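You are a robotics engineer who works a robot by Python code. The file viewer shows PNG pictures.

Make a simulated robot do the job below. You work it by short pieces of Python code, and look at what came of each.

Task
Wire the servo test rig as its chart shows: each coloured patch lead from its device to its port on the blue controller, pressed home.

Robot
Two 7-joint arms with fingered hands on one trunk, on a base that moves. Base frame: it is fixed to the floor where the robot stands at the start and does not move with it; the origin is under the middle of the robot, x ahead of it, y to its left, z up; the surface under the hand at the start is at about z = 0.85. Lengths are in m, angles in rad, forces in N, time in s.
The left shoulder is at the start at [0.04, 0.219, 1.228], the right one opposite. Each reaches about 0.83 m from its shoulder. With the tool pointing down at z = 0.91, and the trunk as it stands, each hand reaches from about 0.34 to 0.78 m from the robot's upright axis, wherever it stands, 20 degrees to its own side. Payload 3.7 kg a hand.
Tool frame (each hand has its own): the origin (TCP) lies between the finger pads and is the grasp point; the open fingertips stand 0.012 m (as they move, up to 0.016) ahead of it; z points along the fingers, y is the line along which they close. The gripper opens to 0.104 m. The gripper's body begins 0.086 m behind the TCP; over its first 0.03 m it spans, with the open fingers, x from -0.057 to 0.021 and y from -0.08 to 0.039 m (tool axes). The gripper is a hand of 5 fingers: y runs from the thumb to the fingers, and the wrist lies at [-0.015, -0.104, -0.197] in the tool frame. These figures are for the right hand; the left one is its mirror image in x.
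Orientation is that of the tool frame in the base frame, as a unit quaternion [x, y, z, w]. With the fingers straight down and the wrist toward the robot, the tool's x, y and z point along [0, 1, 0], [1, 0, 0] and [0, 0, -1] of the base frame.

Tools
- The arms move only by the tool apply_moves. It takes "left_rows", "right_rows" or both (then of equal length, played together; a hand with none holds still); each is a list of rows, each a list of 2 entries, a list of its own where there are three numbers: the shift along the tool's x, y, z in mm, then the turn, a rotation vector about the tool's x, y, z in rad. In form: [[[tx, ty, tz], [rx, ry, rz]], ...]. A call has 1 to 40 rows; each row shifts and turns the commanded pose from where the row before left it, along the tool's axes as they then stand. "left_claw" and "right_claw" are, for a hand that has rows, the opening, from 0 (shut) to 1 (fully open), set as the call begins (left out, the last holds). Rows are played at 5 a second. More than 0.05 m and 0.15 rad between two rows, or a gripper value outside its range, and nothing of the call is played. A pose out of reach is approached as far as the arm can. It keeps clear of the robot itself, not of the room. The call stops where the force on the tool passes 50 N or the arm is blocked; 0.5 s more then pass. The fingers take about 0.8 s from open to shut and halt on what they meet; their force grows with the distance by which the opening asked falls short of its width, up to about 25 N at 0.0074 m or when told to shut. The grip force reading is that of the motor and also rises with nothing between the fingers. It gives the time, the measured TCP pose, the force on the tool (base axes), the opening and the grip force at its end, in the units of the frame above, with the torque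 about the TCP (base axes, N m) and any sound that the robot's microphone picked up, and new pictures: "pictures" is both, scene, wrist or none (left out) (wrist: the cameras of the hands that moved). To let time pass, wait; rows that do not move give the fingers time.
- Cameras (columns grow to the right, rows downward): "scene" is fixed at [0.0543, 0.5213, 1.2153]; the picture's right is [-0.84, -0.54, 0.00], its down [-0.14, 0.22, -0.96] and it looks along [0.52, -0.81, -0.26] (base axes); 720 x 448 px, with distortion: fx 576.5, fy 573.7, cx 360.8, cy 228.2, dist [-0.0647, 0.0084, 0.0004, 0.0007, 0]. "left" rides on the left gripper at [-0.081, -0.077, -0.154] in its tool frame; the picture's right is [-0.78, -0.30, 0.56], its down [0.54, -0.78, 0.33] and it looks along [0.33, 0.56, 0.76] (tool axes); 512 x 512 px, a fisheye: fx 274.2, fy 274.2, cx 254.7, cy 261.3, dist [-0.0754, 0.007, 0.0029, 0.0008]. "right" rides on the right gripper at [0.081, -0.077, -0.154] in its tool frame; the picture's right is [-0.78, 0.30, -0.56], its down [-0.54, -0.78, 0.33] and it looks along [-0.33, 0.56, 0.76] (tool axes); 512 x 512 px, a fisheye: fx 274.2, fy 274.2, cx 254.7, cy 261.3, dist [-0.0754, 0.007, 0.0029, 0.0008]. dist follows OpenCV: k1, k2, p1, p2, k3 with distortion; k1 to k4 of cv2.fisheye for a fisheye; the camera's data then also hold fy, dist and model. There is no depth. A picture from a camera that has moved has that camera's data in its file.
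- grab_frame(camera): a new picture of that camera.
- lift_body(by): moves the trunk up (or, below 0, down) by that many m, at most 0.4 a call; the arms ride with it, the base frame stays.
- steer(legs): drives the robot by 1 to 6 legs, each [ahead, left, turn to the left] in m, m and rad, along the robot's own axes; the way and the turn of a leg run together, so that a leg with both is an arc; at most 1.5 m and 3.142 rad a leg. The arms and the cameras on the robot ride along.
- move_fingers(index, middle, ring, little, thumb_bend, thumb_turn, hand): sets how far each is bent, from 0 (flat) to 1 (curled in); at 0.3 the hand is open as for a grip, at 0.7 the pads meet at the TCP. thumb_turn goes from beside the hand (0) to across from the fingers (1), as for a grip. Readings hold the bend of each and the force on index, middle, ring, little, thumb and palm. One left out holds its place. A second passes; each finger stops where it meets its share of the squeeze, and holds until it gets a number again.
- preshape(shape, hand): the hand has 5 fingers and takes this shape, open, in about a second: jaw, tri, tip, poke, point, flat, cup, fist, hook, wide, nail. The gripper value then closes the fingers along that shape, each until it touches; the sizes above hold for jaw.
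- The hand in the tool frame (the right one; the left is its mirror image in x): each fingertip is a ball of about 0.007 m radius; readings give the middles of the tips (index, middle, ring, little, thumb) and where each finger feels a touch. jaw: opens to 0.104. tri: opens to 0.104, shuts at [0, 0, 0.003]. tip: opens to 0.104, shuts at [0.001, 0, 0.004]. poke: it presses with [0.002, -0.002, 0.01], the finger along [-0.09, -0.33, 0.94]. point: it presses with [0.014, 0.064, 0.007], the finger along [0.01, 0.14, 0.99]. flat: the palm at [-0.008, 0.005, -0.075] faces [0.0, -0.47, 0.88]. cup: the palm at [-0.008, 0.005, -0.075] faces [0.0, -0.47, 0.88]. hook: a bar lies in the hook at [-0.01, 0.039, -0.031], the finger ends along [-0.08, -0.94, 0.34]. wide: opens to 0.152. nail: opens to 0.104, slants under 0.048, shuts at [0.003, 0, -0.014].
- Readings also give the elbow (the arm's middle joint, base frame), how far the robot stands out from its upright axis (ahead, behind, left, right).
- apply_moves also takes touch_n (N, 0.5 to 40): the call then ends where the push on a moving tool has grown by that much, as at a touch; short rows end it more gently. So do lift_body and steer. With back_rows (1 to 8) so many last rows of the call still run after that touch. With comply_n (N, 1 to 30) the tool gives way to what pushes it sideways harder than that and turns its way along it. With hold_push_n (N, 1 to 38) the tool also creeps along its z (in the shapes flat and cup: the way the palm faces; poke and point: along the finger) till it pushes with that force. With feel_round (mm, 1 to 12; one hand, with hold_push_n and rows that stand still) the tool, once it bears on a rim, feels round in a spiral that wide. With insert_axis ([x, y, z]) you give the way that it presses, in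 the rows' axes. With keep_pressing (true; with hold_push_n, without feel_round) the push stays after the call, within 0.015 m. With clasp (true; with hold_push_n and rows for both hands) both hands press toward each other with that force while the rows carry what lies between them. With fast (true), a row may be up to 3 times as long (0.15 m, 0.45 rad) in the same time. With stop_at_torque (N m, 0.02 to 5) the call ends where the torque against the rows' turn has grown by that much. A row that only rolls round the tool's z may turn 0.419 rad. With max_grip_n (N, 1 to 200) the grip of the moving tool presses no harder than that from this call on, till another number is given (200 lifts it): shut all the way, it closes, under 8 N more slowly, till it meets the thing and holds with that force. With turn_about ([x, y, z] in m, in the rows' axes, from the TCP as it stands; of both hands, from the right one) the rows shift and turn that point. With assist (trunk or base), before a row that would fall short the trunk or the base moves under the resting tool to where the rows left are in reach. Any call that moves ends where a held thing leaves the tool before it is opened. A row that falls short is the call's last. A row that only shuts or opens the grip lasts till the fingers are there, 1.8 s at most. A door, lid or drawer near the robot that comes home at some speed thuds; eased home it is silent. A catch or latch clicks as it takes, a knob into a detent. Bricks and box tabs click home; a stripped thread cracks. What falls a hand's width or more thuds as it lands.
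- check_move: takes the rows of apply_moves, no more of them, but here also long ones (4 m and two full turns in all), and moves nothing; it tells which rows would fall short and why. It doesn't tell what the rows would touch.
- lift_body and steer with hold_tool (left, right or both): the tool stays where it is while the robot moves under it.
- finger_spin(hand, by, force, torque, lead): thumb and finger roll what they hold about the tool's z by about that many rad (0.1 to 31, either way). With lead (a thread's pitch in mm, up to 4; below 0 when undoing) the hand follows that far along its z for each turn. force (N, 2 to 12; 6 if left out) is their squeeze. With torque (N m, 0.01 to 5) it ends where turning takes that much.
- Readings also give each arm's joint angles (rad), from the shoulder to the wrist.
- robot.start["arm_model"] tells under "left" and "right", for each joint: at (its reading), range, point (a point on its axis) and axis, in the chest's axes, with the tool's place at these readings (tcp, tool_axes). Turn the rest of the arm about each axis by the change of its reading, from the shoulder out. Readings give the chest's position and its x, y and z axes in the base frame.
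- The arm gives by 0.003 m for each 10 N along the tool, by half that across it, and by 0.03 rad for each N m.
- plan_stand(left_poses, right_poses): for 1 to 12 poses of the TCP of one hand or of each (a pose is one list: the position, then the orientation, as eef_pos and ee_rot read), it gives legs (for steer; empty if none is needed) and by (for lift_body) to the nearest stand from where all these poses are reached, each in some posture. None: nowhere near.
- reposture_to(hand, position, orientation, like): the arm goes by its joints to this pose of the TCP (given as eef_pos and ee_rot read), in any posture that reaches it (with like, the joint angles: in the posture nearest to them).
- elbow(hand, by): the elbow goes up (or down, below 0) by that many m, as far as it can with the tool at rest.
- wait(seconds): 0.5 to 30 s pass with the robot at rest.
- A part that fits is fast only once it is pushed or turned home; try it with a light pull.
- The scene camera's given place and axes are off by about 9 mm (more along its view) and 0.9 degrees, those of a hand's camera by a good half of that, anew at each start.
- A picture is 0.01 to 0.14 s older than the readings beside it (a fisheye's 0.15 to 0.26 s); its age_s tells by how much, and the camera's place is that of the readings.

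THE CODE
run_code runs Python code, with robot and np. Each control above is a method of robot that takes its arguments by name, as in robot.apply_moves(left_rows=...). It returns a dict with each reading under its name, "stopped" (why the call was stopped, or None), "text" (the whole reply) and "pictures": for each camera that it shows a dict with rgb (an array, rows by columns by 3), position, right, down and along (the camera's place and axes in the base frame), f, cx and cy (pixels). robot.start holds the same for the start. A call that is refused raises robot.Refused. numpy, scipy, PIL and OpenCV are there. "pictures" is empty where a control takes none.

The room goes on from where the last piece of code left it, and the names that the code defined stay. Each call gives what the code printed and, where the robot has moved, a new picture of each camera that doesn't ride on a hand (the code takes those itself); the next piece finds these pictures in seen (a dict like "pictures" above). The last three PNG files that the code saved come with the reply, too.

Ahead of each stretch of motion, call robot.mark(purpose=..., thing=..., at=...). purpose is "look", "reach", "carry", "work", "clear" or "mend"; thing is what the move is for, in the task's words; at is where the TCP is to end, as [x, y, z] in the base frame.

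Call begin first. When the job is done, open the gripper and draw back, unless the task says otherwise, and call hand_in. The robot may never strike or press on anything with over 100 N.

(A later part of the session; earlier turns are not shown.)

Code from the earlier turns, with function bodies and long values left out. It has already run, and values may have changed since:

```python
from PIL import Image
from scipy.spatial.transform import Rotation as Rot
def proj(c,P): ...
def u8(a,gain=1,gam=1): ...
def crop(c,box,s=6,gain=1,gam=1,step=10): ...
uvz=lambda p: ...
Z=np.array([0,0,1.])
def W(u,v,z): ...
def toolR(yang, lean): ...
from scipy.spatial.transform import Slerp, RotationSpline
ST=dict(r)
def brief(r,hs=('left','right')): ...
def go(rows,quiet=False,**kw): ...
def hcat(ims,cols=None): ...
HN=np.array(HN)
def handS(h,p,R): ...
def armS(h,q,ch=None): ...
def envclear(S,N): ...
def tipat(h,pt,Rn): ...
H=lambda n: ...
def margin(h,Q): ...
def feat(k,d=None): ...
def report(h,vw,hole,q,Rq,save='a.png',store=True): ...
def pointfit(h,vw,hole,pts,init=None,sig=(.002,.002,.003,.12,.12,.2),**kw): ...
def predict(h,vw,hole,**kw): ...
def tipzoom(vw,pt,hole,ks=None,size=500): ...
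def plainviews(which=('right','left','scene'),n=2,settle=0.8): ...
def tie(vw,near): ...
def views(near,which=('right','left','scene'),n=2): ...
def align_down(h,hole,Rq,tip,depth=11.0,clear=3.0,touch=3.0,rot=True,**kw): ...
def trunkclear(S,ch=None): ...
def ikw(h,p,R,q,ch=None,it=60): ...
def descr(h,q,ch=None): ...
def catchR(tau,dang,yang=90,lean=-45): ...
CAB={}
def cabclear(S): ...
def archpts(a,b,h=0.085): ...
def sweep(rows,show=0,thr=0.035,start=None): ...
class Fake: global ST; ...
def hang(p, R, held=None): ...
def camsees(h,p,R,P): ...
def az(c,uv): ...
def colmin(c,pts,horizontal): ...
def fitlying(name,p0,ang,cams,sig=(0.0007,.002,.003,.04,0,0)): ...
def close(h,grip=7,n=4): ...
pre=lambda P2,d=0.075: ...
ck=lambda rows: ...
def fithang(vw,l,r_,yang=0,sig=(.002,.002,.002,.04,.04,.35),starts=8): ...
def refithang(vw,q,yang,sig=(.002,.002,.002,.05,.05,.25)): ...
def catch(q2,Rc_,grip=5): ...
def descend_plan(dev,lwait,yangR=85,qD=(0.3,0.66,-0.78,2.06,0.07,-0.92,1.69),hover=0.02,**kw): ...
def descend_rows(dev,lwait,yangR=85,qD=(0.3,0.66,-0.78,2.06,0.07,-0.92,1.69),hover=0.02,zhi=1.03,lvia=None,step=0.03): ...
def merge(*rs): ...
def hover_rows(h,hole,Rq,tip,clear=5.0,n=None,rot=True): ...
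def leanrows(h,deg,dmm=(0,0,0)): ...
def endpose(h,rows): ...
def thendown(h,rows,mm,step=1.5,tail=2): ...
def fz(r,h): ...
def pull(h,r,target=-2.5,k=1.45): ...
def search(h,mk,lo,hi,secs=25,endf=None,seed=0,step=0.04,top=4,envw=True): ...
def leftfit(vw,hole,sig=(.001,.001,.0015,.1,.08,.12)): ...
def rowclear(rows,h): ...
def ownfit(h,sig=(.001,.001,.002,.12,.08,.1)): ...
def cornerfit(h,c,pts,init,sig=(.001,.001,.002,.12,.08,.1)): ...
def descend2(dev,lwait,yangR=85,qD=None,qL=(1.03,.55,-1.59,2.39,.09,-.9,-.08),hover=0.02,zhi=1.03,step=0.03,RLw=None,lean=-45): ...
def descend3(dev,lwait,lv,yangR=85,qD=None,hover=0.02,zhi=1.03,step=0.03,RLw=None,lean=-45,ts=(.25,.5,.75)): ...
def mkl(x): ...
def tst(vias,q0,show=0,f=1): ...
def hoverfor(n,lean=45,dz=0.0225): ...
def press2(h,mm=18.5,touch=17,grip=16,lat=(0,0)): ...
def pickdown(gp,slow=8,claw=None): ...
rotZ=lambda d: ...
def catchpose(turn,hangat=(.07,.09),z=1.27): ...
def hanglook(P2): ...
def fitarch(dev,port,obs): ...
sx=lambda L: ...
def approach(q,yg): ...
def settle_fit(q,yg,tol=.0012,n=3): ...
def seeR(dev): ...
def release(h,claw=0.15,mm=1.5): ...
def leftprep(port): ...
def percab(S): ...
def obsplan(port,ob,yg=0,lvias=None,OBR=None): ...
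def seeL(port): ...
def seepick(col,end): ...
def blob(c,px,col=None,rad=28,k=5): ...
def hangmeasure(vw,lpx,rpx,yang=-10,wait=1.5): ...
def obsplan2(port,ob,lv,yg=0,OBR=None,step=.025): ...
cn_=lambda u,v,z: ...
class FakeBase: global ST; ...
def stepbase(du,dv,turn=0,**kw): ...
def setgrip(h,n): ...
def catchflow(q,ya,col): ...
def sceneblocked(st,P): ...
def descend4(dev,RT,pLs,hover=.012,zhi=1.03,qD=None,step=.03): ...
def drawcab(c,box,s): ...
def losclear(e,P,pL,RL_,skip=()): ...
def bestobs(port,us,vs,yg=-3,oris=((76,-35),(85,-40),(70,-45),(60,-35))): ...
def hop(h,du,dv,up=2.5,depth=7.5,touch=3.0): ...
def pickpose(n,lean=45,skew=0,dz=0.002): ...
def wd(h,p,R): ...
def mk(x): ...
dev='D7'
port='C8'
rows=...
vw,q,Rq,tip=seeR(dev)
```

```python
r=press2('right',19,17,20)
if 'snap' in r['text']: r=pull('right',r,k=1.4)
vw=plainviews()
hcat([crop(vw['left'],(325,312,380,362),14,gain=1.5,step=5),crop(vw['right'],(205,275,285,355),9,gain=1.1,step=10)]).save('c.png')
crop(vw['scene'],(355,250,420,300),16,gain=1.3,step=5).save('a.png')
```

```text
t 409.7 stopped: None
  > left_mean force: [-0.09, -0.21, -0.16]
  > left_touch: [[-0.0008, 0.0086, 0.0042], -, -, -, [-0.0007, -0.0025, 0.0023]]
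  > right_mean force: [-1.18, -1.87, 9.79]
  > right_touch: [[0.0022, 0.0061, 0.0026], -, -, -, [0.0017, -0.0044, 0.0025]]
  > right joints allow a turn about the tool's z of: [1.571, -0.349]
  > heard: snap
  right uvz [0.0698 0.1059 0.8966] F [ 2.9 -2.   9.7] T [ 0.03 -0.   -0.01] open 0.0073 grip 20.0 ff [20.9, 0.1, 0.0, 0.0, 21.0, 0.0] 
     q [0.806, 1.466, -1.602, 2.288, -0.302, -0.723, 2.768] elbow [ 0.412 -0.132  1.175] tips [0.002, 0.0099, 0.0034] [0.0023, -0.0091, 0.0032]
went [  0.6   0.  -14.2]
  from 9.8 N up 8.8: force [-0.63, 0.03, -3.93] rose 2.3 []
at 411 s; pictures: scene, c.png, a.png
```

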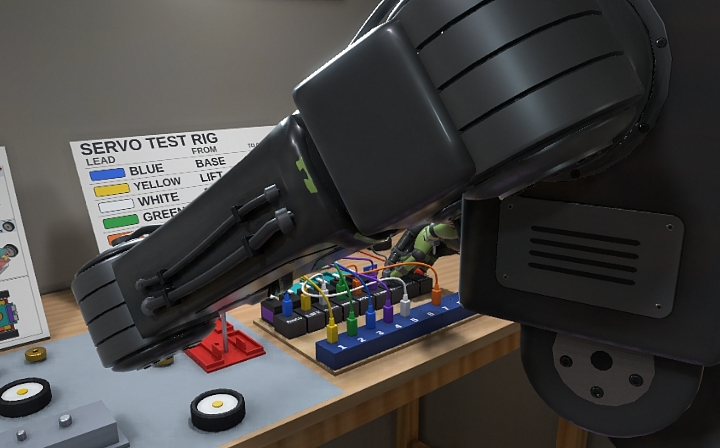

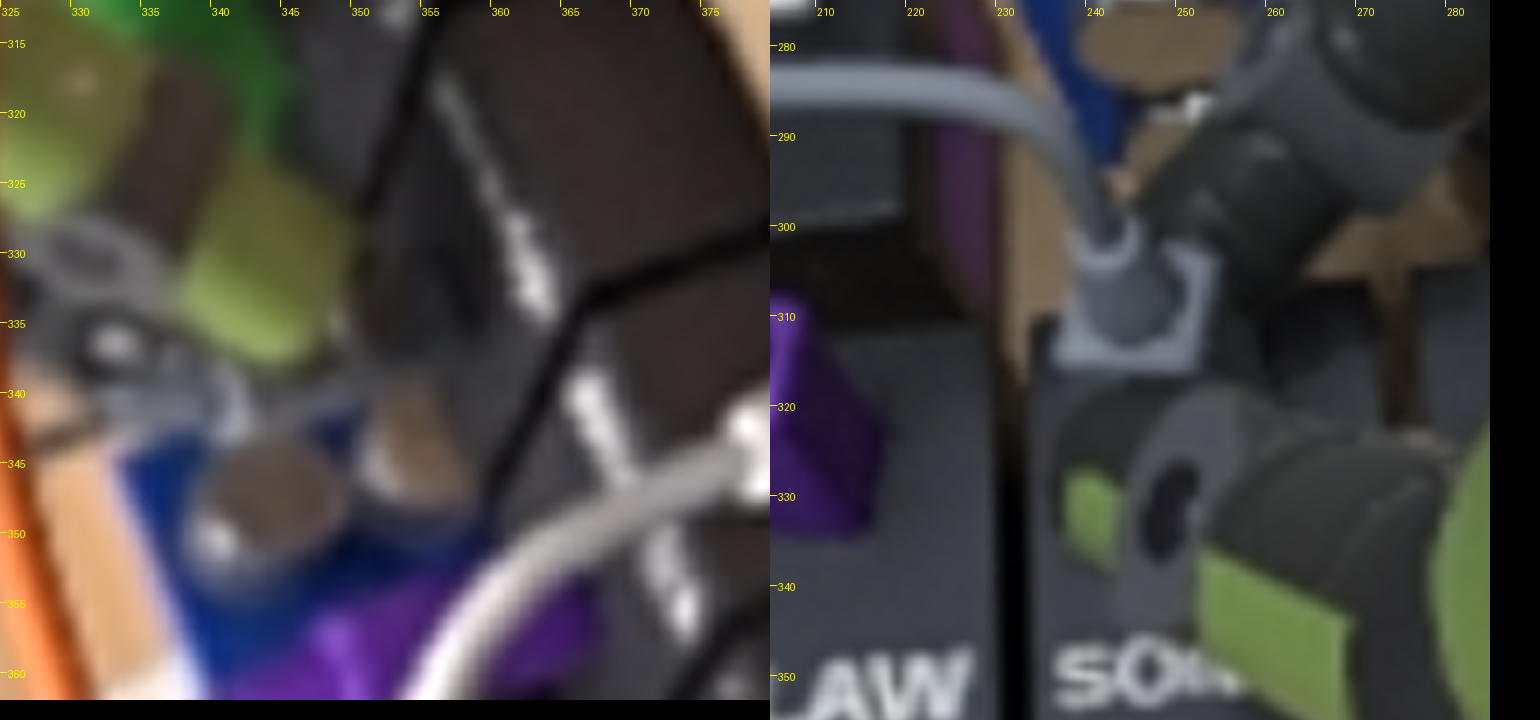

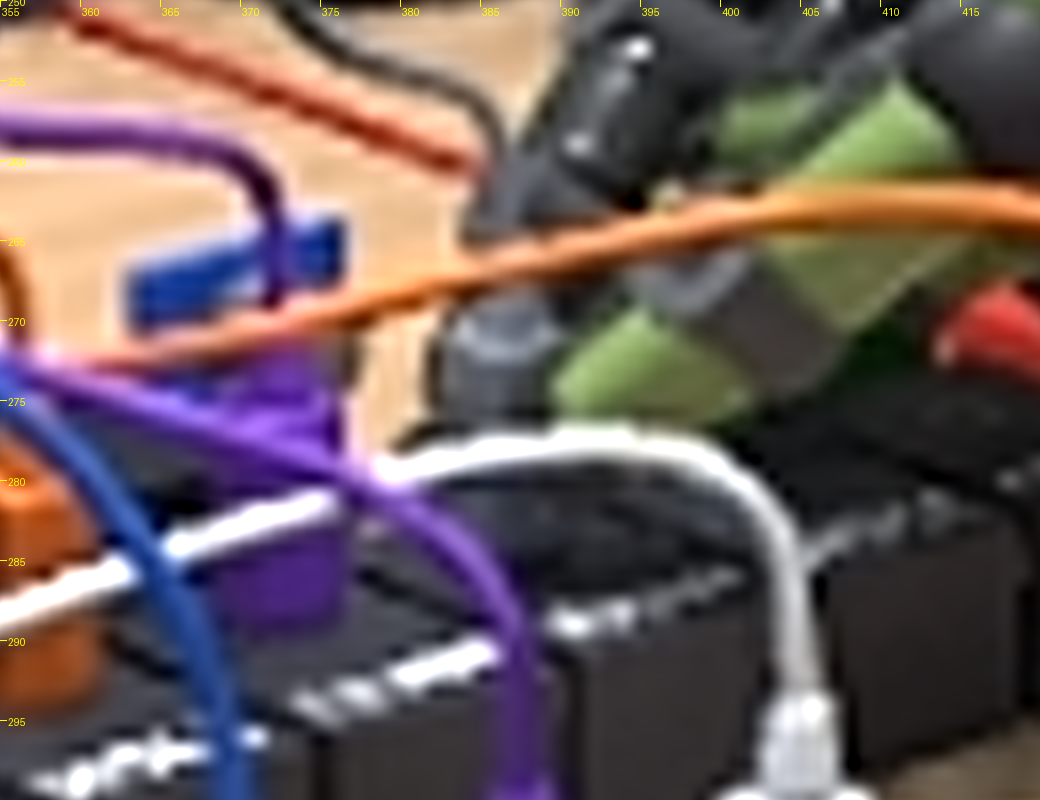

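```python
robot.mark(purpose='clear',thing='grey plug at SONAR',at=[float(x) for x in W(.26,.13,.955)])
r=release('right',0.15,2.0); brief(r,['right'])
leftprep(port)
for yg in(-5,-10,-15):
    pT,RT=tipat('left',H(port)-Z*.015,toolR(yg,-55)); S=handS('left',pT,RT); q_,ok=ikw('left',pT,RT,np.array(ST['left_joint angles'])); a=armS('left',q_)
    print(yg,ok,np.round(q_,2),'lean %.0f'%np.degrees(np.arccos(-RT[2,2])),envclear(np.vstack([S,a]),np.r_[HN,['arm']*len(a)])[:3],cabclear(S),'trunk %.3f'%trunkclear(np.vstack([S,a[6:]])))
ob=bestobs(port,np.arange(.2,.36,.02),np.arange(0.0,.22,.02),yg=-10)
for o in ob[:14]: print(o)
```

```text
t 413.0 stopped: None
  > left_touch: [[-0.0007, 0.0067, 0.0034], -, -, -, [0.0007, -0.0042, 0.0039]]
  > right joints allow a turn about the tool's z of: [1.571, -0.349]
  right uvz [0.0679 0.1065 0.8984] F [ 0.2  0.2 -0.6] T [-0.03 -0.01  0.01] open 0.0144 grip 0.1 ff [0.0, 0.0, 0.0, 0.1, 0.0, 0.1] 
     q [0.812, 1.47, -1.595, 2.297, -0.276, -0.724, 2.749] elbow [ 0.409 -0.134  1.18 ] tips [-0.0001, 0.0135, 0.004] [0.0003, -0.0154, 0.0035]
  cam [-0.2  0.7 -0.5  0.7  0.1  1.3] C4(0.95 0.2,-1.3 r0.2) C5(0.97 0.1,-1.1 r0.1) C6(0.99 -0.1,-0.9 r0.1) C7(0.99 -0.1,-0.8 r0.0) C8(0.99 -0.1,-0.6 r0.0) C9(0.98 -0.1,-0.5 r0.1) D6(0.86 0.1,-0.8 r0.1) D7(0.78 0.0,-0.8 r0.2) D8(0.82 0.5,0.2 r0.9)
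left plug: change [ 0.1 -0.2  0.2] [ 0.3 -0.6  1.3] score -169 | axis [-0.004 -0.007 -1.   ] | tip-hole mm [-66.2 -26.3  89.7] | in tool [-2.3  0.5  5.6] [-0.85 -0.09  0.52]
-5 True [ 0.76 -0.05 -1.72  1.82 -0.21 -0.89 -0.07] lean 59 [(0.006, 'ctrl', 'thumb'), (0.036, 'table', 'thumb'), (0.076, 'dev', 'thumb')] (0.008, 'orange', np.int64(15)) trunk 0.030
-10 True [ 0.81 -0.02 -1.72  1.82 -0.13 -0.79 -0.11] lean 59 [(0.006, 'ctrl', 'thumb'), (0.036, 'table', 'thumb'), (0.075, 'dev', 'thumb')] (0.006, 'orange', np.int64(16)) trunk 0.044
-15 True [ 0.86  0.01 -1.73  1.82 -0.05 -0.68 -0.15] lean 59 [(0.006, 'ctrl', 'thumb'), (0.036, 'table', 'thumb'), (0.074, 'dev', 'thumb')] (0.004, 'orange', np.int64(17)) trunk 0.059
(np.float64(10.8), np.float64(0.34), np.float64(0.14), 0.95, (85, -40), 253, 0.37)
(np.float64(10.6), np.float64(0.32), np.float64(0.16), 0.95, (85, -40), 261, 0.36)
(np.float64(10.4), np.float64(0.34), np.float64(0.12), 0.95, (85, -40), 243, 0.37)
(np.float64(10.3), np.float64(0.34), np.float64(0.16), 0.97, (85, -40), 257, 0.39)
(np.float64(10.1), np.float64(0.34), np.float64(0.1), 0.95, (85, -40), 233, 0.36)
(np.float64(10.1), np.float64(0.34), np.float64(0.0), 0.95, (85, -40), 185, 0.37)
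(np.float64(10.0), np.float64(0.34), np.float64(0.02), 0.95, (85, -40), 194, 0.37)
(np.float64(10.0), np.float64(0.32), np.float64(0.14), 0.95, (85, -40), 250, 0.35)
(np.float64(9.9), np.float64(0.34), np.float64(0.08), 0.95, (85, -40), 223, 0.36)
(np.float64(9.9), np.float64(0.34), np.float64(0.02), 0.95, (70, -45), 213, 0.36)
(np.float64(9.9), np.float64(0.34), np.float64(0.0), 0.95, (70, -45), 205, 0.37)
(np.float64(9.8), np.float64(0.34), np.float64(0.14), 0.97, (85, -40), 247, 0.38)
(np.float64(9.8), np.float64(0.34), np.float64(0.1), 0.95, (70, -45), 252, 0.36)
(np.float64(9.8), np.float64(0.34), np.float64(0.06), 0.95, (85, -40), 213, 0.36)
at 413 s; pictures: scene, a.png
```

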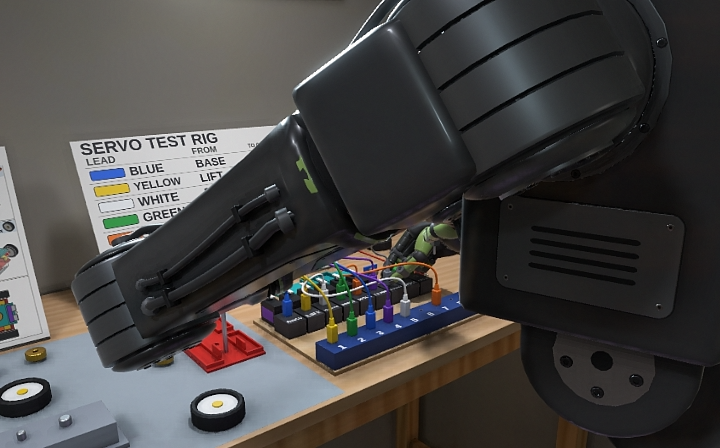

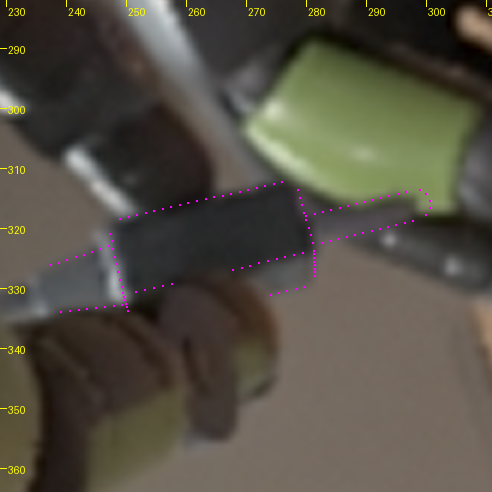

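```python
CAB['grey']=CAB['purple']+0  # placeholder replaced below
del CAB['grey']
ob=bestobs(port,np.arange(.18,.30,.02),np.arange(0.02,.18,.02),yg=-6,oris=((76,-35),(85,-40),(70,-45),(60,-35),(65,-25),(55,-20)))
good=sorted([o for o in ob if o[0]>4.5],key=lambda o:o[6])
q0=np.array(ST['right_joint angles'])
pT,RT=tipat('left',H(port)+Z*.007,toolR(-6,-55)); SL=handS('left',pT,RT)
for o in good[:24]:
    p_=W(o[1],o[2],o[3]); R_=toolR(*o[4]); q_,ok=ikw('right',p_,R_,q0); S=handS('right',p_,R_); a=armS('right',q_)
    D=(np.linalg.norm(S[:,None,:3]-SL[None,:,:3],axis=2)-S[:,None,3]-SL[None,:,3]).min()
    print([float(x) if not isinstance(x,tuple) else x for x in o],ok,np.round(q_,2),'mg %.2f'%margin('right',q_[None]).min(),'LR %.3f'%D,envclear(np.vstack([S,a]),np.r_[HN,['arm']*len(a)])[0])
```

```text
[4.8, 0.18, 0.12, 0.95, (55, -20), 228.0, 0.25] True [ 1.05  1.62 -1.42  2.38  0.56 -1.16  2.07] mg 0.13 LR 0.091 (0.032, 'wall', 'arm')
[6.6, 0.18, 0.14, 0.95, (55, -20), 243.0, 0.26] True [ 1.07  1.58 -1.41  2.31  0.59 -1.16  2.03] mg 0.20 LR 0.098 (0.036, 'wall', 'arm')
[5.7, 0.2, 0.14, 0.95, (55, -20), 253.0, 0.26] True [ 1.04  1.64 -1.4   2.29  0.6  -1.08  1.99] mg 0.22 LR 0.109 (0.031, 'wall', 'arm')
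[8.3, 0.18, 0.16, 0.95, (55, -20), 258.0, 0.27] True [ 1.09  1.54 -1.4   2.24  0.62 -1.15  1.99] mg 0.27 LR 0.106 (0.04, 'wall', 'arm')
[5.8, 0.18, 0.16, 0.95, (65, -25), 257.0, 0.27] True [ 1.03  1.64 -1.4   2.21  0.63 -0.83  1.87] mg 0.31 LR 0.120 (0.031, 'wall', 'arm')
[6.0, 0.18, 0.14, 0.97, (55, -20), 237.0, 0.28] True [ 1.1   1.6  -1.36  2.33  0.66 -1.19  1.98] mg 0.18 LR 0.114 (0.035, 'wall', 'arm')
[5.2, 0.18, 0.16, 0.97, (65, -25), 251.0, 0.28] True [ 1.04  1.66 -1.34  2.23  0.71 -0.86  1.81] mg 0.29 LR 0.134 (0.03, 'wall', 'arm')
[5.1, 0.2, 0.14, 0.97, (55, -20), 246.0, 0.28] True [ 1.06  1.66 -1.34  2.31  0.68 -1.11  1.94] mg 0.20 LR 0.124 (0.03, 'wall', 'arm')
[7.6, 0.18, 0.16, 0.97, (55, -20), 250.0, 0.29] True [ 1.12  1.55 -1.36  2.26  0.69 -1.18  1.94] mg 0.25 LR 0.121 (0.039, 'wall', 'arm')
[6.8, 0.2, 0.16, 0.97, (55, -20), 259.0, 0.29] True [ 1.09  1.61 -1.34  2.24  0.7  -1.11  1.9 ] mg 0.27 LR 0.131 (0.033, 'wall', 'arm')
[5.1, 0.22, 0.16, 0.95, (70, -45), 261.0, 0.29] True [ 0.85  1.8  -1.46  2.01 -0.17 -0.12  2.72] mg 0.28 LR 0.175 (0.025, 'wall', 'arm')
[5.1, 0.2, 0.16, 0.95, (85, -40), 245.0, 0.29] True [ 0.23  1.8  -0.86  1.92  0.05  0.1   2.41] mg 0.59 LR 0.166 (0.037, 'wall', 'arm')
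[5.0, 0.24, 0.14, 0.95, (70, -45), 251.0, 0.29] True [ 1.02  1.87 -1.65  2.02 -0.41 -0.06  2.91] mg 0.09 LR 0.174 (0.022, 'wall', 'arm')
[4.7, 0.22, 0.16, 0.95, (76, -35), 259.0, 0.29] True [ 0.35  1.84 -0.97  2.01  0.55 -0.13  1.96] mg 0.50 LR 0.176 (0.035, 'wall', 'arm')
[4.7, 0.22, 0.14, 0.95, (85, -40), 231.0, 0.29] True [ 0.59  1.83 -1.22  1.93 -0.12  0.15  2.52] mg 0.49 LR 0.162 (0.029, 'wall', 'arm')
[4.7, 0.2, 0.16, 0.97, (65, -25), 257.0, 0.29] True [ 0.99  1.71 -1.31  2.2   0.74 -0.79  1.77] mg 0.31 LR 0.146 (0.027, 'wall', 'arm')
[5.9, 0.22, 0.16, 0.95, (85, -40), 246.0, 0.3] True [ 0.37  1.8  -1.    1.87 -0.06  0.16  2.5 ] mg 0.50 LR 0.177 (0.033, 'wall', 'arm')
[5.8, 0.24, 0.14, 0.95, (85, -40), 236.0, 0.3] True [ 0.73  1.83 -1.35  1.88 -0.2   0.22  2.58] mg 0.43 LR 0.175 (0.027, 'wall', 'arm')
[5.5, 0.26, 0.12, 0.95, (70, -45), 242.0, 0.3] True [ 1.19  1.95 -1.81  2.02 -0.53  0.02  2.97] mg 0.03 LR 0.176 (0.021, 'wall', 'arm')
[5.2, 0.26, 0.14, 0.95, (76, -35), 255.0, 0.3] True [ 0.5   1.91 -1.18  1.97  0.16  0.01  2.32] mg 0.54 LR 0.189 (0.034, 'wall', 'arm')
[5.0, 0.26, 0.1, 0.95, (70, -45), 228.0, 0.3] True [ 1.24  2.01 -1.87  2.07 -0.57  0.03  2.97] mg 0.03 LR 0.165 (0.022, 'wall', 'arm')
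[4.9, 0.26, 0.08, 0.95, (70, -45), 215.0, 0.3] True [ 1.29  2.07 -1.93  2.11 -0.61  0.04  2.97] mg 0.03 LR 0.154 (0.024, 'wall', 'arm')
[4.9, 0.24, 0.12, 0.95, (85, -40), 220.0, 0.3] True [ 0.89  1.88 -1.51  1.94 -0.28  0.21  2.62] mg 0.38 LR 0.162 (0.024, 'wall', 'arm')
[4.7, 0.26, 0.06, 0.95, (70, -45), 202.0, 0.3] True [ 1.32  2.14 -1.97  2.16 -0.65  0.05  2.97] mg 0.03 LR 0.145 (0.028, 'wall', 'arm')
at 413 s; pictures: none, as the robot has not moved
```

```python
def lvf(p,R,pT,RT):
    sl=Slerp([0,1],Rot.from_matrix([R,RT])); a,b=uvz(p),uvz(pT)
    return [(W(a[0]+.004,a[1],a[2]),sl(.05).as_matrix()),(W(a[0]+(b[0]-a[0])*.6,a[1]+(b[1]-a[1])*.4,a[2]-.008),sl(.6).as_matrix()),(W(b[0]+.002,b[1]-.003,b[2]+.035),RT),(pT,RT)]
rows,st=obsplan2(port,W(.18,.14,.95),lvf,-6,toolR(55,-20))
```

```text
rows 11 near: [(0.007, 'l:lead', 'orange', 'thumb', 10), (0.013, 'r:dev', 'index', 0), (0.014, 'r:sonar', 'index', 0), (0.022, 'r:bat', 'ring', 0), (0.023, 'l:trunk', 6), (0.028, 'l:ctrl', 'thumb', 10), (0.028, 'r:lead', 'purple', 'thumb', 0), (0.03, 'r:servo', 'index', 0), (0.034, 'r:wall', 'arm', 2)]
  end right [ 1.03  1.58 -1.37  2.31  0.59 -1.16  2.03] elbow [ 0.42 -0.15  1.21] min margin 0.09
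  end left [ 0.83 -0.06 -1.71  1.87 -0.14 -0.92 -0.07] elbow [-0.33 -0.14  1.  ] min margin 0.27
  sep [0.17 0.15 0.15 0.17]
every row is in reach
right cam sees [191. 493.] [193. 508.]
[(0.05, 'or', 'thu'), (0.049, 'or', 'thu'), (0.048, 'or', 'thu'), (0.044, 'or', 'thu'), (0.041, 'or', 'thu'), (0.037, 'or', 'thu'), (0.029, 'or', 'thu'), (0.021, 'or', 'thu'), (0.013, 'or', 'thu'), (0.009, 'or', 'thu'), (0.007, 'or', 'thu')]
at 413 s; pictures: scene
```

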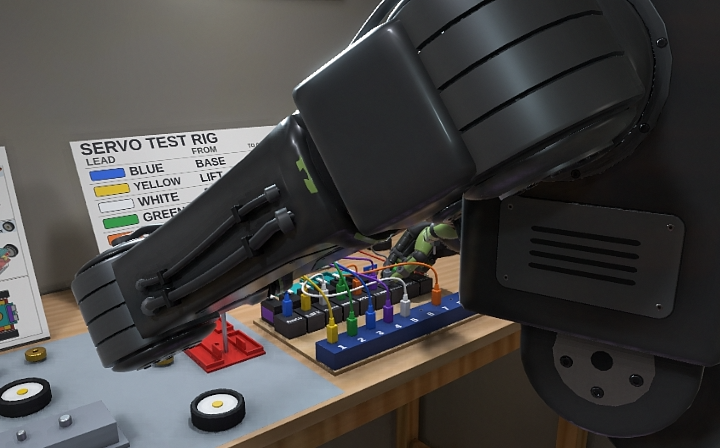

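```python
rows,st=obsplan2(port,W(.18,.13,.95),lvf,-6,toolR(55,-20),step=.02)
robot.mark(purpose='carry',thing='grey lead to port 8',at=[float(x) for x in tipat('left',H(port)-Z*.015,toolR(-6,-55))[0]])
r=go(rows)
vw,q,Rq,tip=seeL(port)
hcat([Image.fromarray(u8(vw[k]['rgb'])) for k in('right','left')]).save('c.png')
```

```text
rows 12 near: [(0.007, 'l:lead', 'orange', 'thumb', 11), (0.012, 'r:dev', 'index', 0), (0.013, 'r:sonar', 'index', 0), (0.022, 'r:bat', 'ring', 0), (0.023, 'l:trunk', 6), (0.027, 'r:lead', 'purple', 'thumb', 0), (0.028, 'l:ctrl', 'thumb', 11), (0.029, 'r:servo', 'index', 0), (0.034, 'r:wall', 'arm', 3)]
  end right [ 1.02  1.6  -1.37  2.35  0.58 -1.16  2.05] elbow [ 0.42 -0.16  1.21] min margin 0.08
  end left [ 0.83 -0.06 -1.71  1.87 -0.14 -0.92 -0.07] elbow [-0.33 -0.14  1.  ] min margin 0.27
  sep [0.17 0.16 0.14 0.15]
every row is in reach
right cam sees [187. 484.] [189. 498.]
[(0.05, 'or', 'thu'), (0.049, 'or', 'thu'), (0.049, 'or', 'thu'), (0.046, 'or', 'thu'), (0.042, 'or', 'thu'), (0.039, 'or', 'thu'), (0.033, 'or', 'thu'), (0.026, 'or', 'thu'), (0.018, 'or', 'thu'), (0.011, 'or', 'thu'), (0.008, 'or', 'thu'), (0.007, 'or', 'thu')]
t 416.4 stopped: None
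  > left_touch: [[-0.0013, 0.0072, 0.0033], -, -, -, [-0.0006, -0.0036, 0.0023]]
  > left joints allow a turn about the tool's z of: [1.222, -0.873]
  > right joints allow a turn about the tool's z of: [1.396, -6.283]
  right uvz [0.1804 0.1303 0.9522] F [-1.3 -0.3  0.3] T [0.03 0.01 0.  ] open 0.0144 grip 0.0 ff [0.0, 0.0, 0.1, 0.1, 0.1, 0.0] 
     q [1.002, 1.597, -1.354, 2.36, 0.567, -1.182, 2.059] elbow [ 0.422 -0.154  1.212] tips [-0.0001, 0.0135, 0.004] [0.0003, -0.0154, 0.0035]
  left uvz [ 0.0952 -0.0046  0.9184] F [-0.5  0.5  0.2] T [0.04 0.   0.02] open 0.0066 grip 5.1 ff [5.1, 0.0, 0.0, 0.0, 5.1, 0.0] 
     q [0.723, -0.037, -1.627, 1.885, -0.127, -0.915, -0.215] elbow [-0.325 -0.166  0.973] tips [-0.001, 0.0125, 0.0043] [-0.0008, -0.0084, 0.0029]
  cam [-0.8 -0.3  0.1  0.3 -0.5  0.9] D6(0.95 0.8,0.8 r0.2) D7(0.96 1.2,0.7 r0.2) D8(0.95 1.2,0.6 r0.0) D9(0.88 1.2,0.3 r0.2)
  cam [ 1.3 -1.9 -1.4  2.3  1.7  0.4] C4(0.96 -3.8,1.7 r0.2) C5(0.93 -3.7,1.8 r0.3) C6(0.98 -3.7,2.4 r0.2) C7(0.84 -3.2,3.3 r0.3) C8(0.93 -2.9,3.7 r0.6) C9(0.81 -2.9,2.5 r0.8) D6(0.92 -2.1,1.7 r0.2) D7(0.83 -2.4,0.8 r1.0) D9(0.84 -1.6,2.7 r0.7)
left plug: change [-0.3 -0.   0.4] [-2.2  0.2 -2.8] score -190 | axis [ 0.039  0.003 -0.999] | tip-hole mm [-0.2 -1.5  6.5] | in tool [-2.8  0.5  5.6] [-0.85 -0.05  0.53]
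left axis [ 0.039  0.003 -0.999] | tip-hole mm [-0.2 -1.5  6.5] | in tool [-2.8  0.5  5.6] [-0.85 -0.05  0.53] y [0.02 0.99 0.13]
at 416 s; pictures: scene, a.png, b.png, c.png
```

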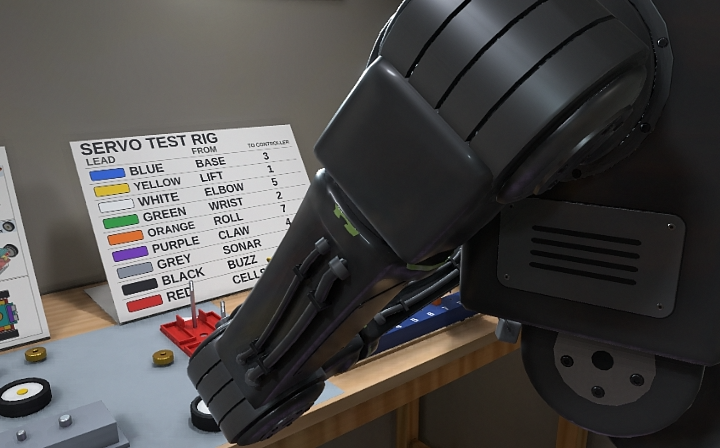

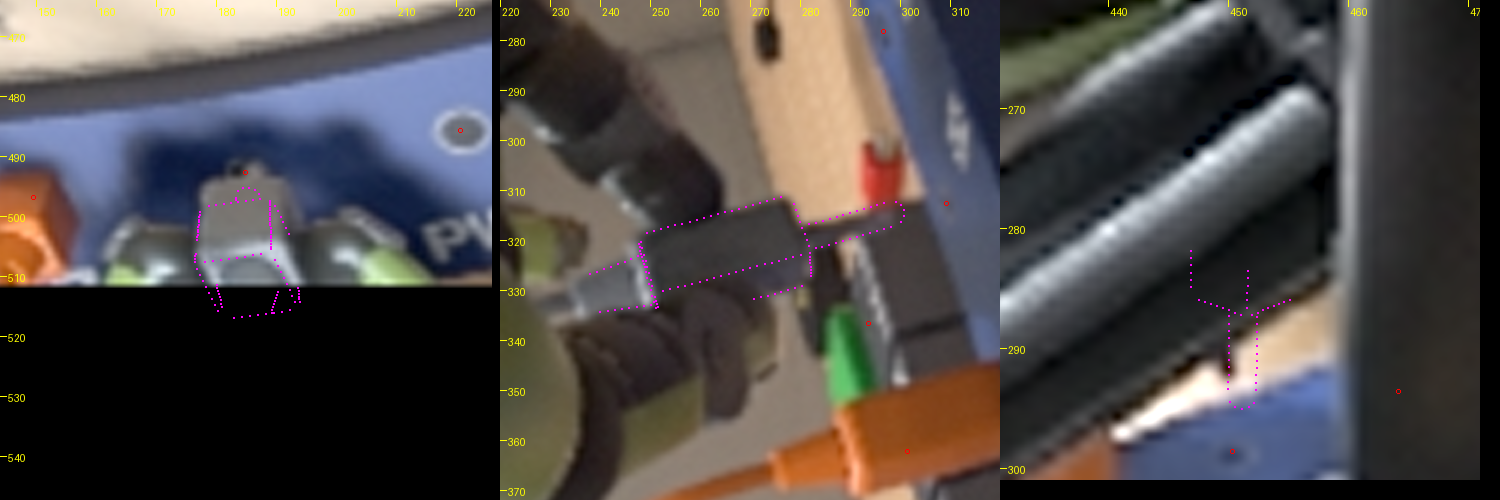

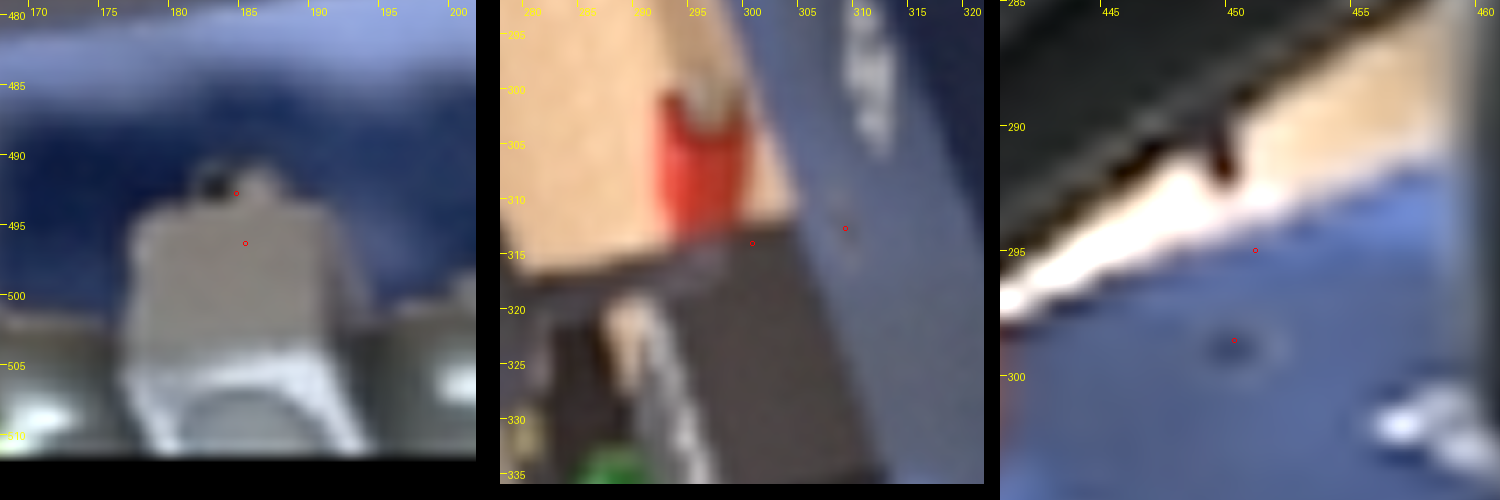

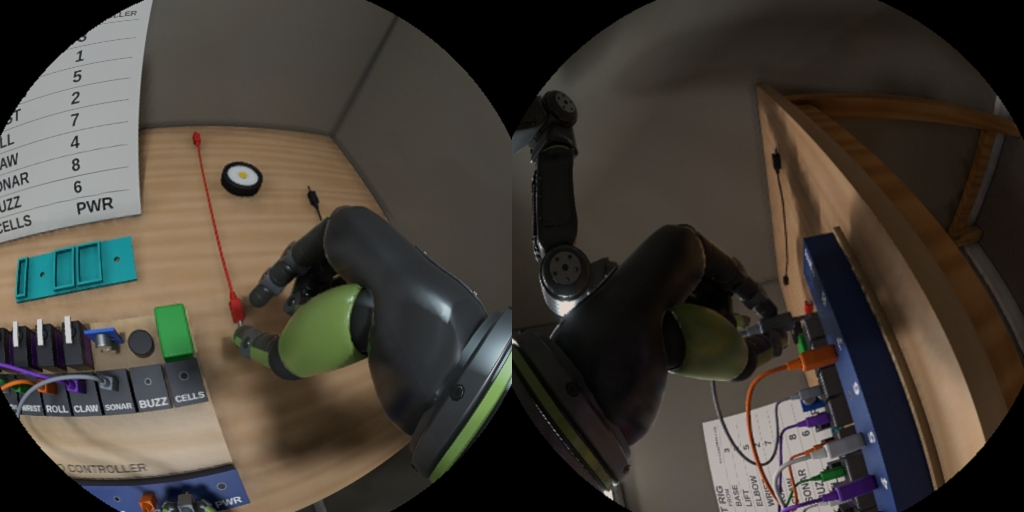

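```python
q,Rq,tip=pointfit('left',vw,port,[('right','tip',(186.3,492.6),.4),('left','tip',(296.4,316.0),.6),('left','neck',(281.0,319.5),.6),('scene','tip',(450.0,291.9),.5),('right',(-1,-1,-1),(176.9,506.0),1.5) if False else ('left','rear',tuple(proj(vw['left'],q+Rq@feat('rear'))),1.0)],sig=(.002,.002,.003,.08,.08,.1),store=False)
for f in [(a,b,c_) for a in(1,-1) for b in(1,-1) for c_ in(1,-1)]: print(f,np.round(proj(vw['right'],q+Rq@feat(f)),1))
print(uvz(np.array(vw['right']['position'])),uvz(np.array(vw['left']['position'])))
```

```text
resid [('r', 'tip', [(-0.0), (-0.0)]), ('l', 'tip', [(0.3), (-0.5)]), ('l', 'neck', [(-1.3), (0.7)]), ('s', 'tip', [(-0.0), (0.5)]), ('l', 'rear', [(0.1), (-0.4)])]
left axis [ 0.11   0.162 -0.981] | tip-hole mm [2.3 3.4 7. ] | in tool [-2.4  0.9  6.3] [-0.75  0.    0.66] y [0.08 0.99 0.08]
(1, 1, 1) [189.6 495. ]
(1, 1, -1) [189.5 507.7]
(1, -1, 1) [178.1 496.3]
(1, -1, -1) [176.8 509.1]
(-1, 1, 1) [193.8 503.1]
(-1, 1, -1) [194.  516.1]
(-1, -1, 1) [182.3 504.5]
(-1, -1, -1) [181.5 517.5]
[0.1194 0.0846 1.1133] [ 0.0074 -0.1698  0.9208]
at 416 s; pictures: a.png
```

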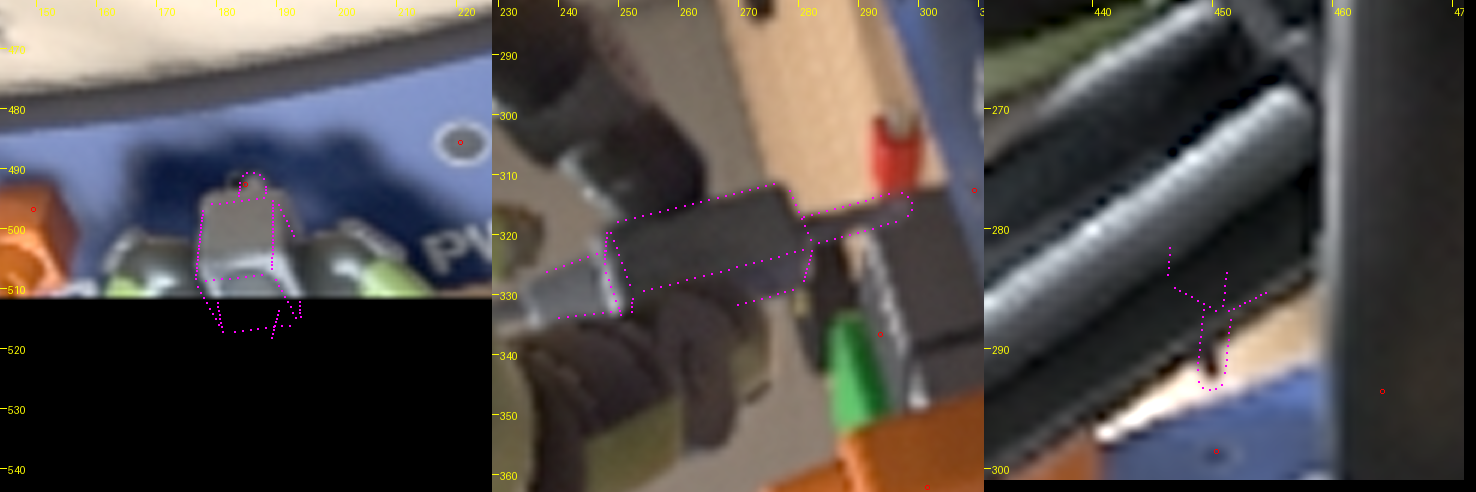

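```python
q,Rq,tip=pointfit('left',vw,port,[('right','tip',(186.3,492.6),.4),('left','tip',(296.4,316.0),.6),('left','neck',(280.5,319.8),.8),('scene','tip',(450.0,291.9),.5),
 ('right',(1,1,1),(190.8,494.0),.7),('right',(1,-1,1),(178.0,494.8),.7),('right',(1,1,-1),(190.3,504.6),.7),('right',(1,-1,-1),(177.2,506.2),.7),('left','rear',(249.5,326.5),1.0)],sig=(.003,.003,.003,.08,.08,.1),store=False)
```

```text
resid [('r', 'tip', [(-0.0), (-0.1)]), ('l', 'tip', [(0.3), (-0.4)]), ('l', 'neck', [(-1.2), (0.4)]), ('s', 'tip', [(-0.1), (0.5)]), ('r', (1, 1, 1), [(-0.7), (-0.2)]), ('r', (1, -1, 1), [(0.4), (0.3)]), ('r', (1, 1, -1), [(0.1), (0.2)]), ('r', (1, -1, -1), [(0.3), (-0.1)]), ('l', 'rear', [(-0.3), (1.3)])]
left axis [ 0.069  0.089 -0.994] | tip-hole mm [2.2 3.4 7. ] | in tool [-1.2  1.8  7.8] [-0.8  -0.03  0.6 ] y [0.03 1.   0.08]
at 416 s; pictures: a.png
```

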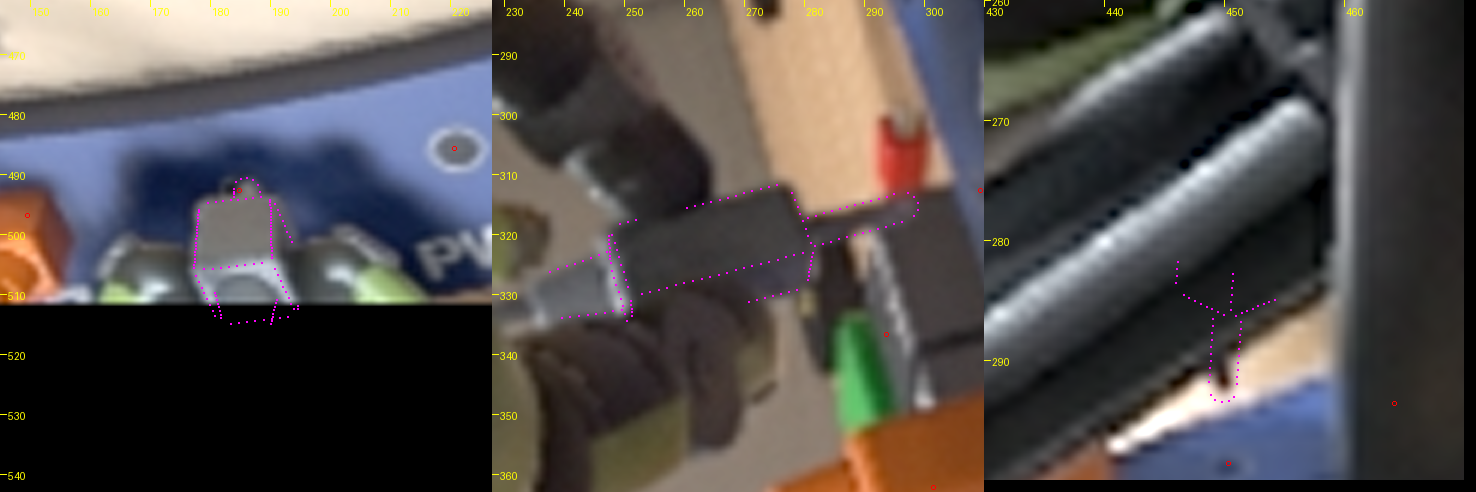

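```python
report('left',vw,port,q,Rq,save=None,store=True)
robot.mark(purpose='work',thing='grey plug into port 8',at=[float(x) for x in tipat('left',H(port)-Z*.015,toolR(-6,-55))[0]])
r=align_down('left',port,Rq,tip,depth=8,rot=True)
vw=views(H(port)); q,Rq,tip=predict('left',vw,port); tipzoom(vw,tip,port).save('b.png')
```

```text
left axis [ 0.069  0.089 -0.994] | tip-hole mm [2.2 3.4 7. ] | in tool [-1.2  1.8  7.8] [-0.8  -0.03  0.6 ] y [0.03 1.   0.08]
t 419.1 stopped: stopped in row 11 (left hand): the force on the tool changed by as much as was asked; the commanded pose now lies on the row's line, as far along as the tool got
  > left_touch: [[-0.0009, 0.0072, 0.004], -, -, -, [0.0001, -0.0037, 0.0043]]
  > left joints allow a turn about the tool's z of: [1.047, -1.047]
  > stopped in row 11 (left hand): the force on the tool changed by as much as was asked; the commanded pose now lies on the row's line, as far along as the tool got
  left uvz [ 0.0953 -0.0033  0.9111] F [-0.2  0.4  0.1] T [-0.03  0.    0.03] open 0.0062 grip 5.2 ff [4.6, 0.0, 0.0, 0.1, 4.7, 0.1] 
     q [0.773, -0.079, -1.62, 1.855, 0.031, -0.986, -0.253] elbow [-0.319 -0.155  0.988] tips [-0.001, 0.0125, 0.0043] [0.0004, -0.0106, 0.0033]
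tip now (by arm) mm [ 1.9 -0.1 -2.4]
  cam [-0.5 -0.1 -0.1  0.1 -0.5  0.5] D6(0.95 0.7,0.3 r0.0) D7(0.96 0.8,0.3 r0.0) D8(0.95 0.7,0.2 r0.0) D9(0.88 0.8,0.2 r0.0)
  cam [ 1.2 -0.9  0.3  0.   1.6  0.4] C4(0.95 -2.3,1.8 r0.2) C5(0.93 -2.3,1.7 r0.1) C6(0.98 -2.4,1.7 r0.1) C7(0.89 -2.3,1.7 r0.1) C8(0.90 -2.2,1.8 r0.4) C9(0.72 -2.6,0.1 r1.3) D6(0.92 -1.6,0.8 r0.2) D7(0.92 -1.6,0.8 r0.2)
left axis [-0.004  0.003 -1.   ] | tip-hole mm [ 1.   1.  -2.2] | in tool [-1.2  1.8  7.8] [-0.8  -0.03  0.6 ] y [0.03 1.   0.08]
at 419 s; pictures: scene, a.png, b.png
```

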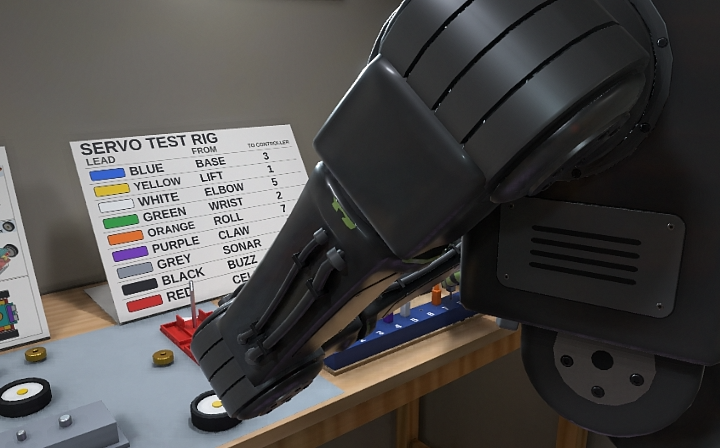

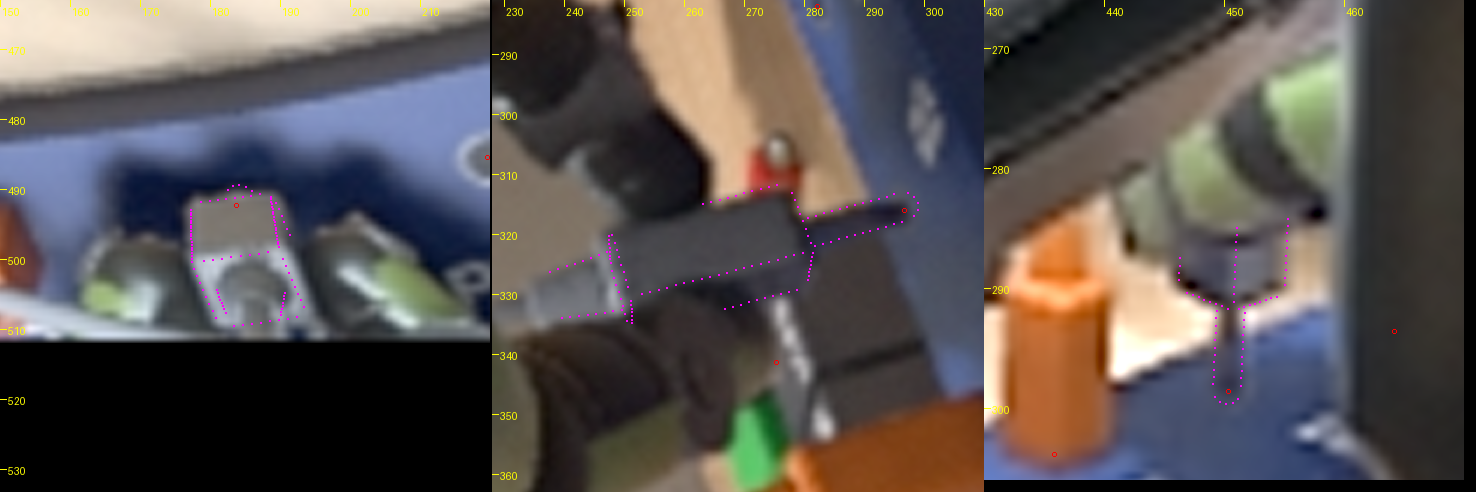

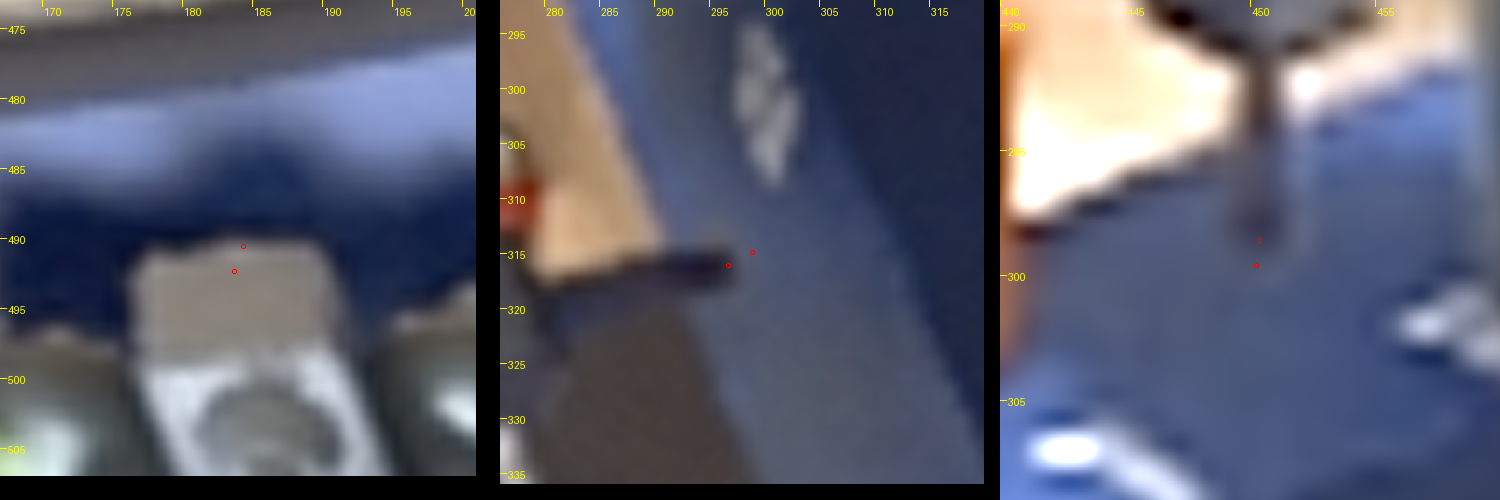

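```python
r=press2('left',19.5,17,16,(-0.7,-0.3))
if 'snap' in r['text']: r=pull('left',r,k=1.4)
vw=plainviews()
hcat([crop(vw['left'],(235,295,315,355),10,gain=1.5,step=10),crop(vw['scene'],(425,270,470,315),14,gain=1.3,step=5)]).save('c.png')
```

```text
t 422.5 stopped: None
  > left_mean force: [-1.7, 2.44, 9.9]
  > left_touch: [[-0.001, 0.0067, 0.0039], -, -, -, [0.0009, -0.0037, 0.0026]]
  > right_mean force: [0.13, 0.07, -0.1]
  > left joints allow a turn about the tool's z of: [1.047, -0.873]
  > heard: snap
  left uvz [ 0.0955 -0.0038  0.8966] F [-3.3 -2.6  9.9] T [-0.01 -0.01  0.03] open 0.0057 grip 16.1 ff [14.8, 0.0, 0.0, 0.0, 17.1, 0.0] 
     q [0.691, -0.066, -1.593, 1.824, -0.01, -0.942, -0.314] elbow [-0.317 -0.17   0.968] tips [-0.001, 0.0112, 0.0045] [0.001, -0.009, 0.0029]
went [  1.1   0.3 -14.4]
  from 9.9 N up 8.9: force [-0.77, 0.66, -2.61] rose 3.5 []
at 424 s; pictures: scene, c.png
```

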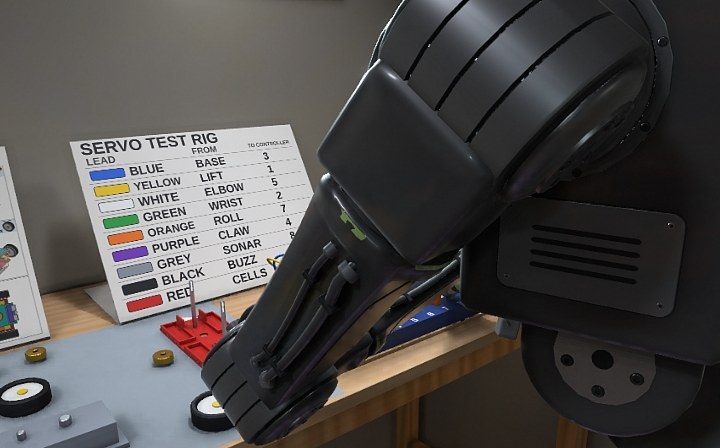

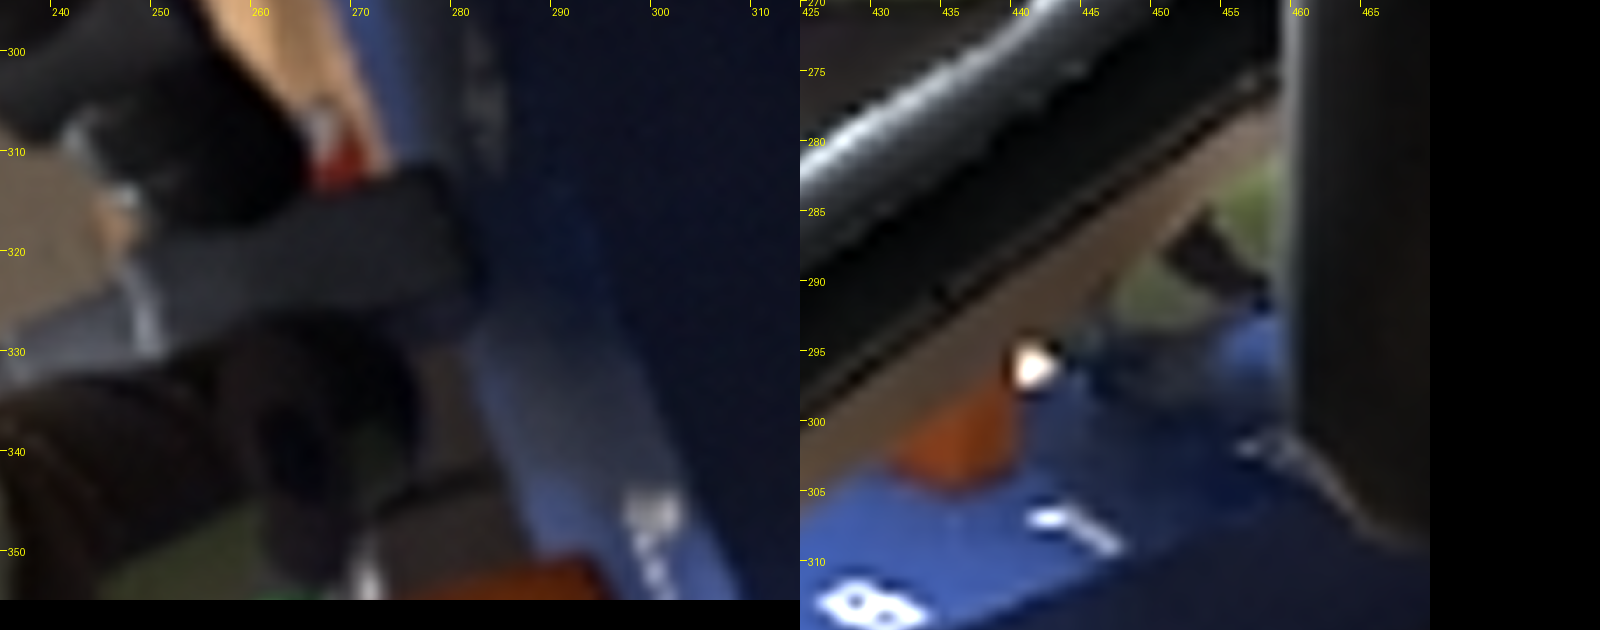

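```python
robot.mark(purpose='clear',thing='grey plug at port 8',at=[float(x) for x in W(.05,-.01,1.05)])
r=release('left',0.12,2.5); brief(r,['left'])
vw=plainviews()
hcat([Image.fromarray(u8(np.clip(vw[k]['rgb']*1.4,0,255))).resize((900,900),Image.BICUBIC) for k in('right','left')]).save('c.png')
```

```text
t 424.9 stopped: None
  > left_touch: [-, -, -, -, [0.0009, -0.0249, -0.0063]]
  > left joints allow a turn about the tool's z of: [1.047, -0.873]
  left uvz [ 0.0965 -0.003   0.8973] F [ 1.8  0.6 -0.2] T [-0.03  0.04  0.01] open 0.0127 grip 0.0 ff [0.0, 0.0, 0.0, 0.1, 0.7, 0.1] 
     q [0.696, -0.068, -1.59, 1.829, 0.002, -0.953, -0.318] elbow [-0.316 -0.169  0.97 ] tips [-0.0015, 0.0128, 0.004] [-0.0014, -0.0129, 0.0025]
at 425 s; pictures: scene, c.png
```

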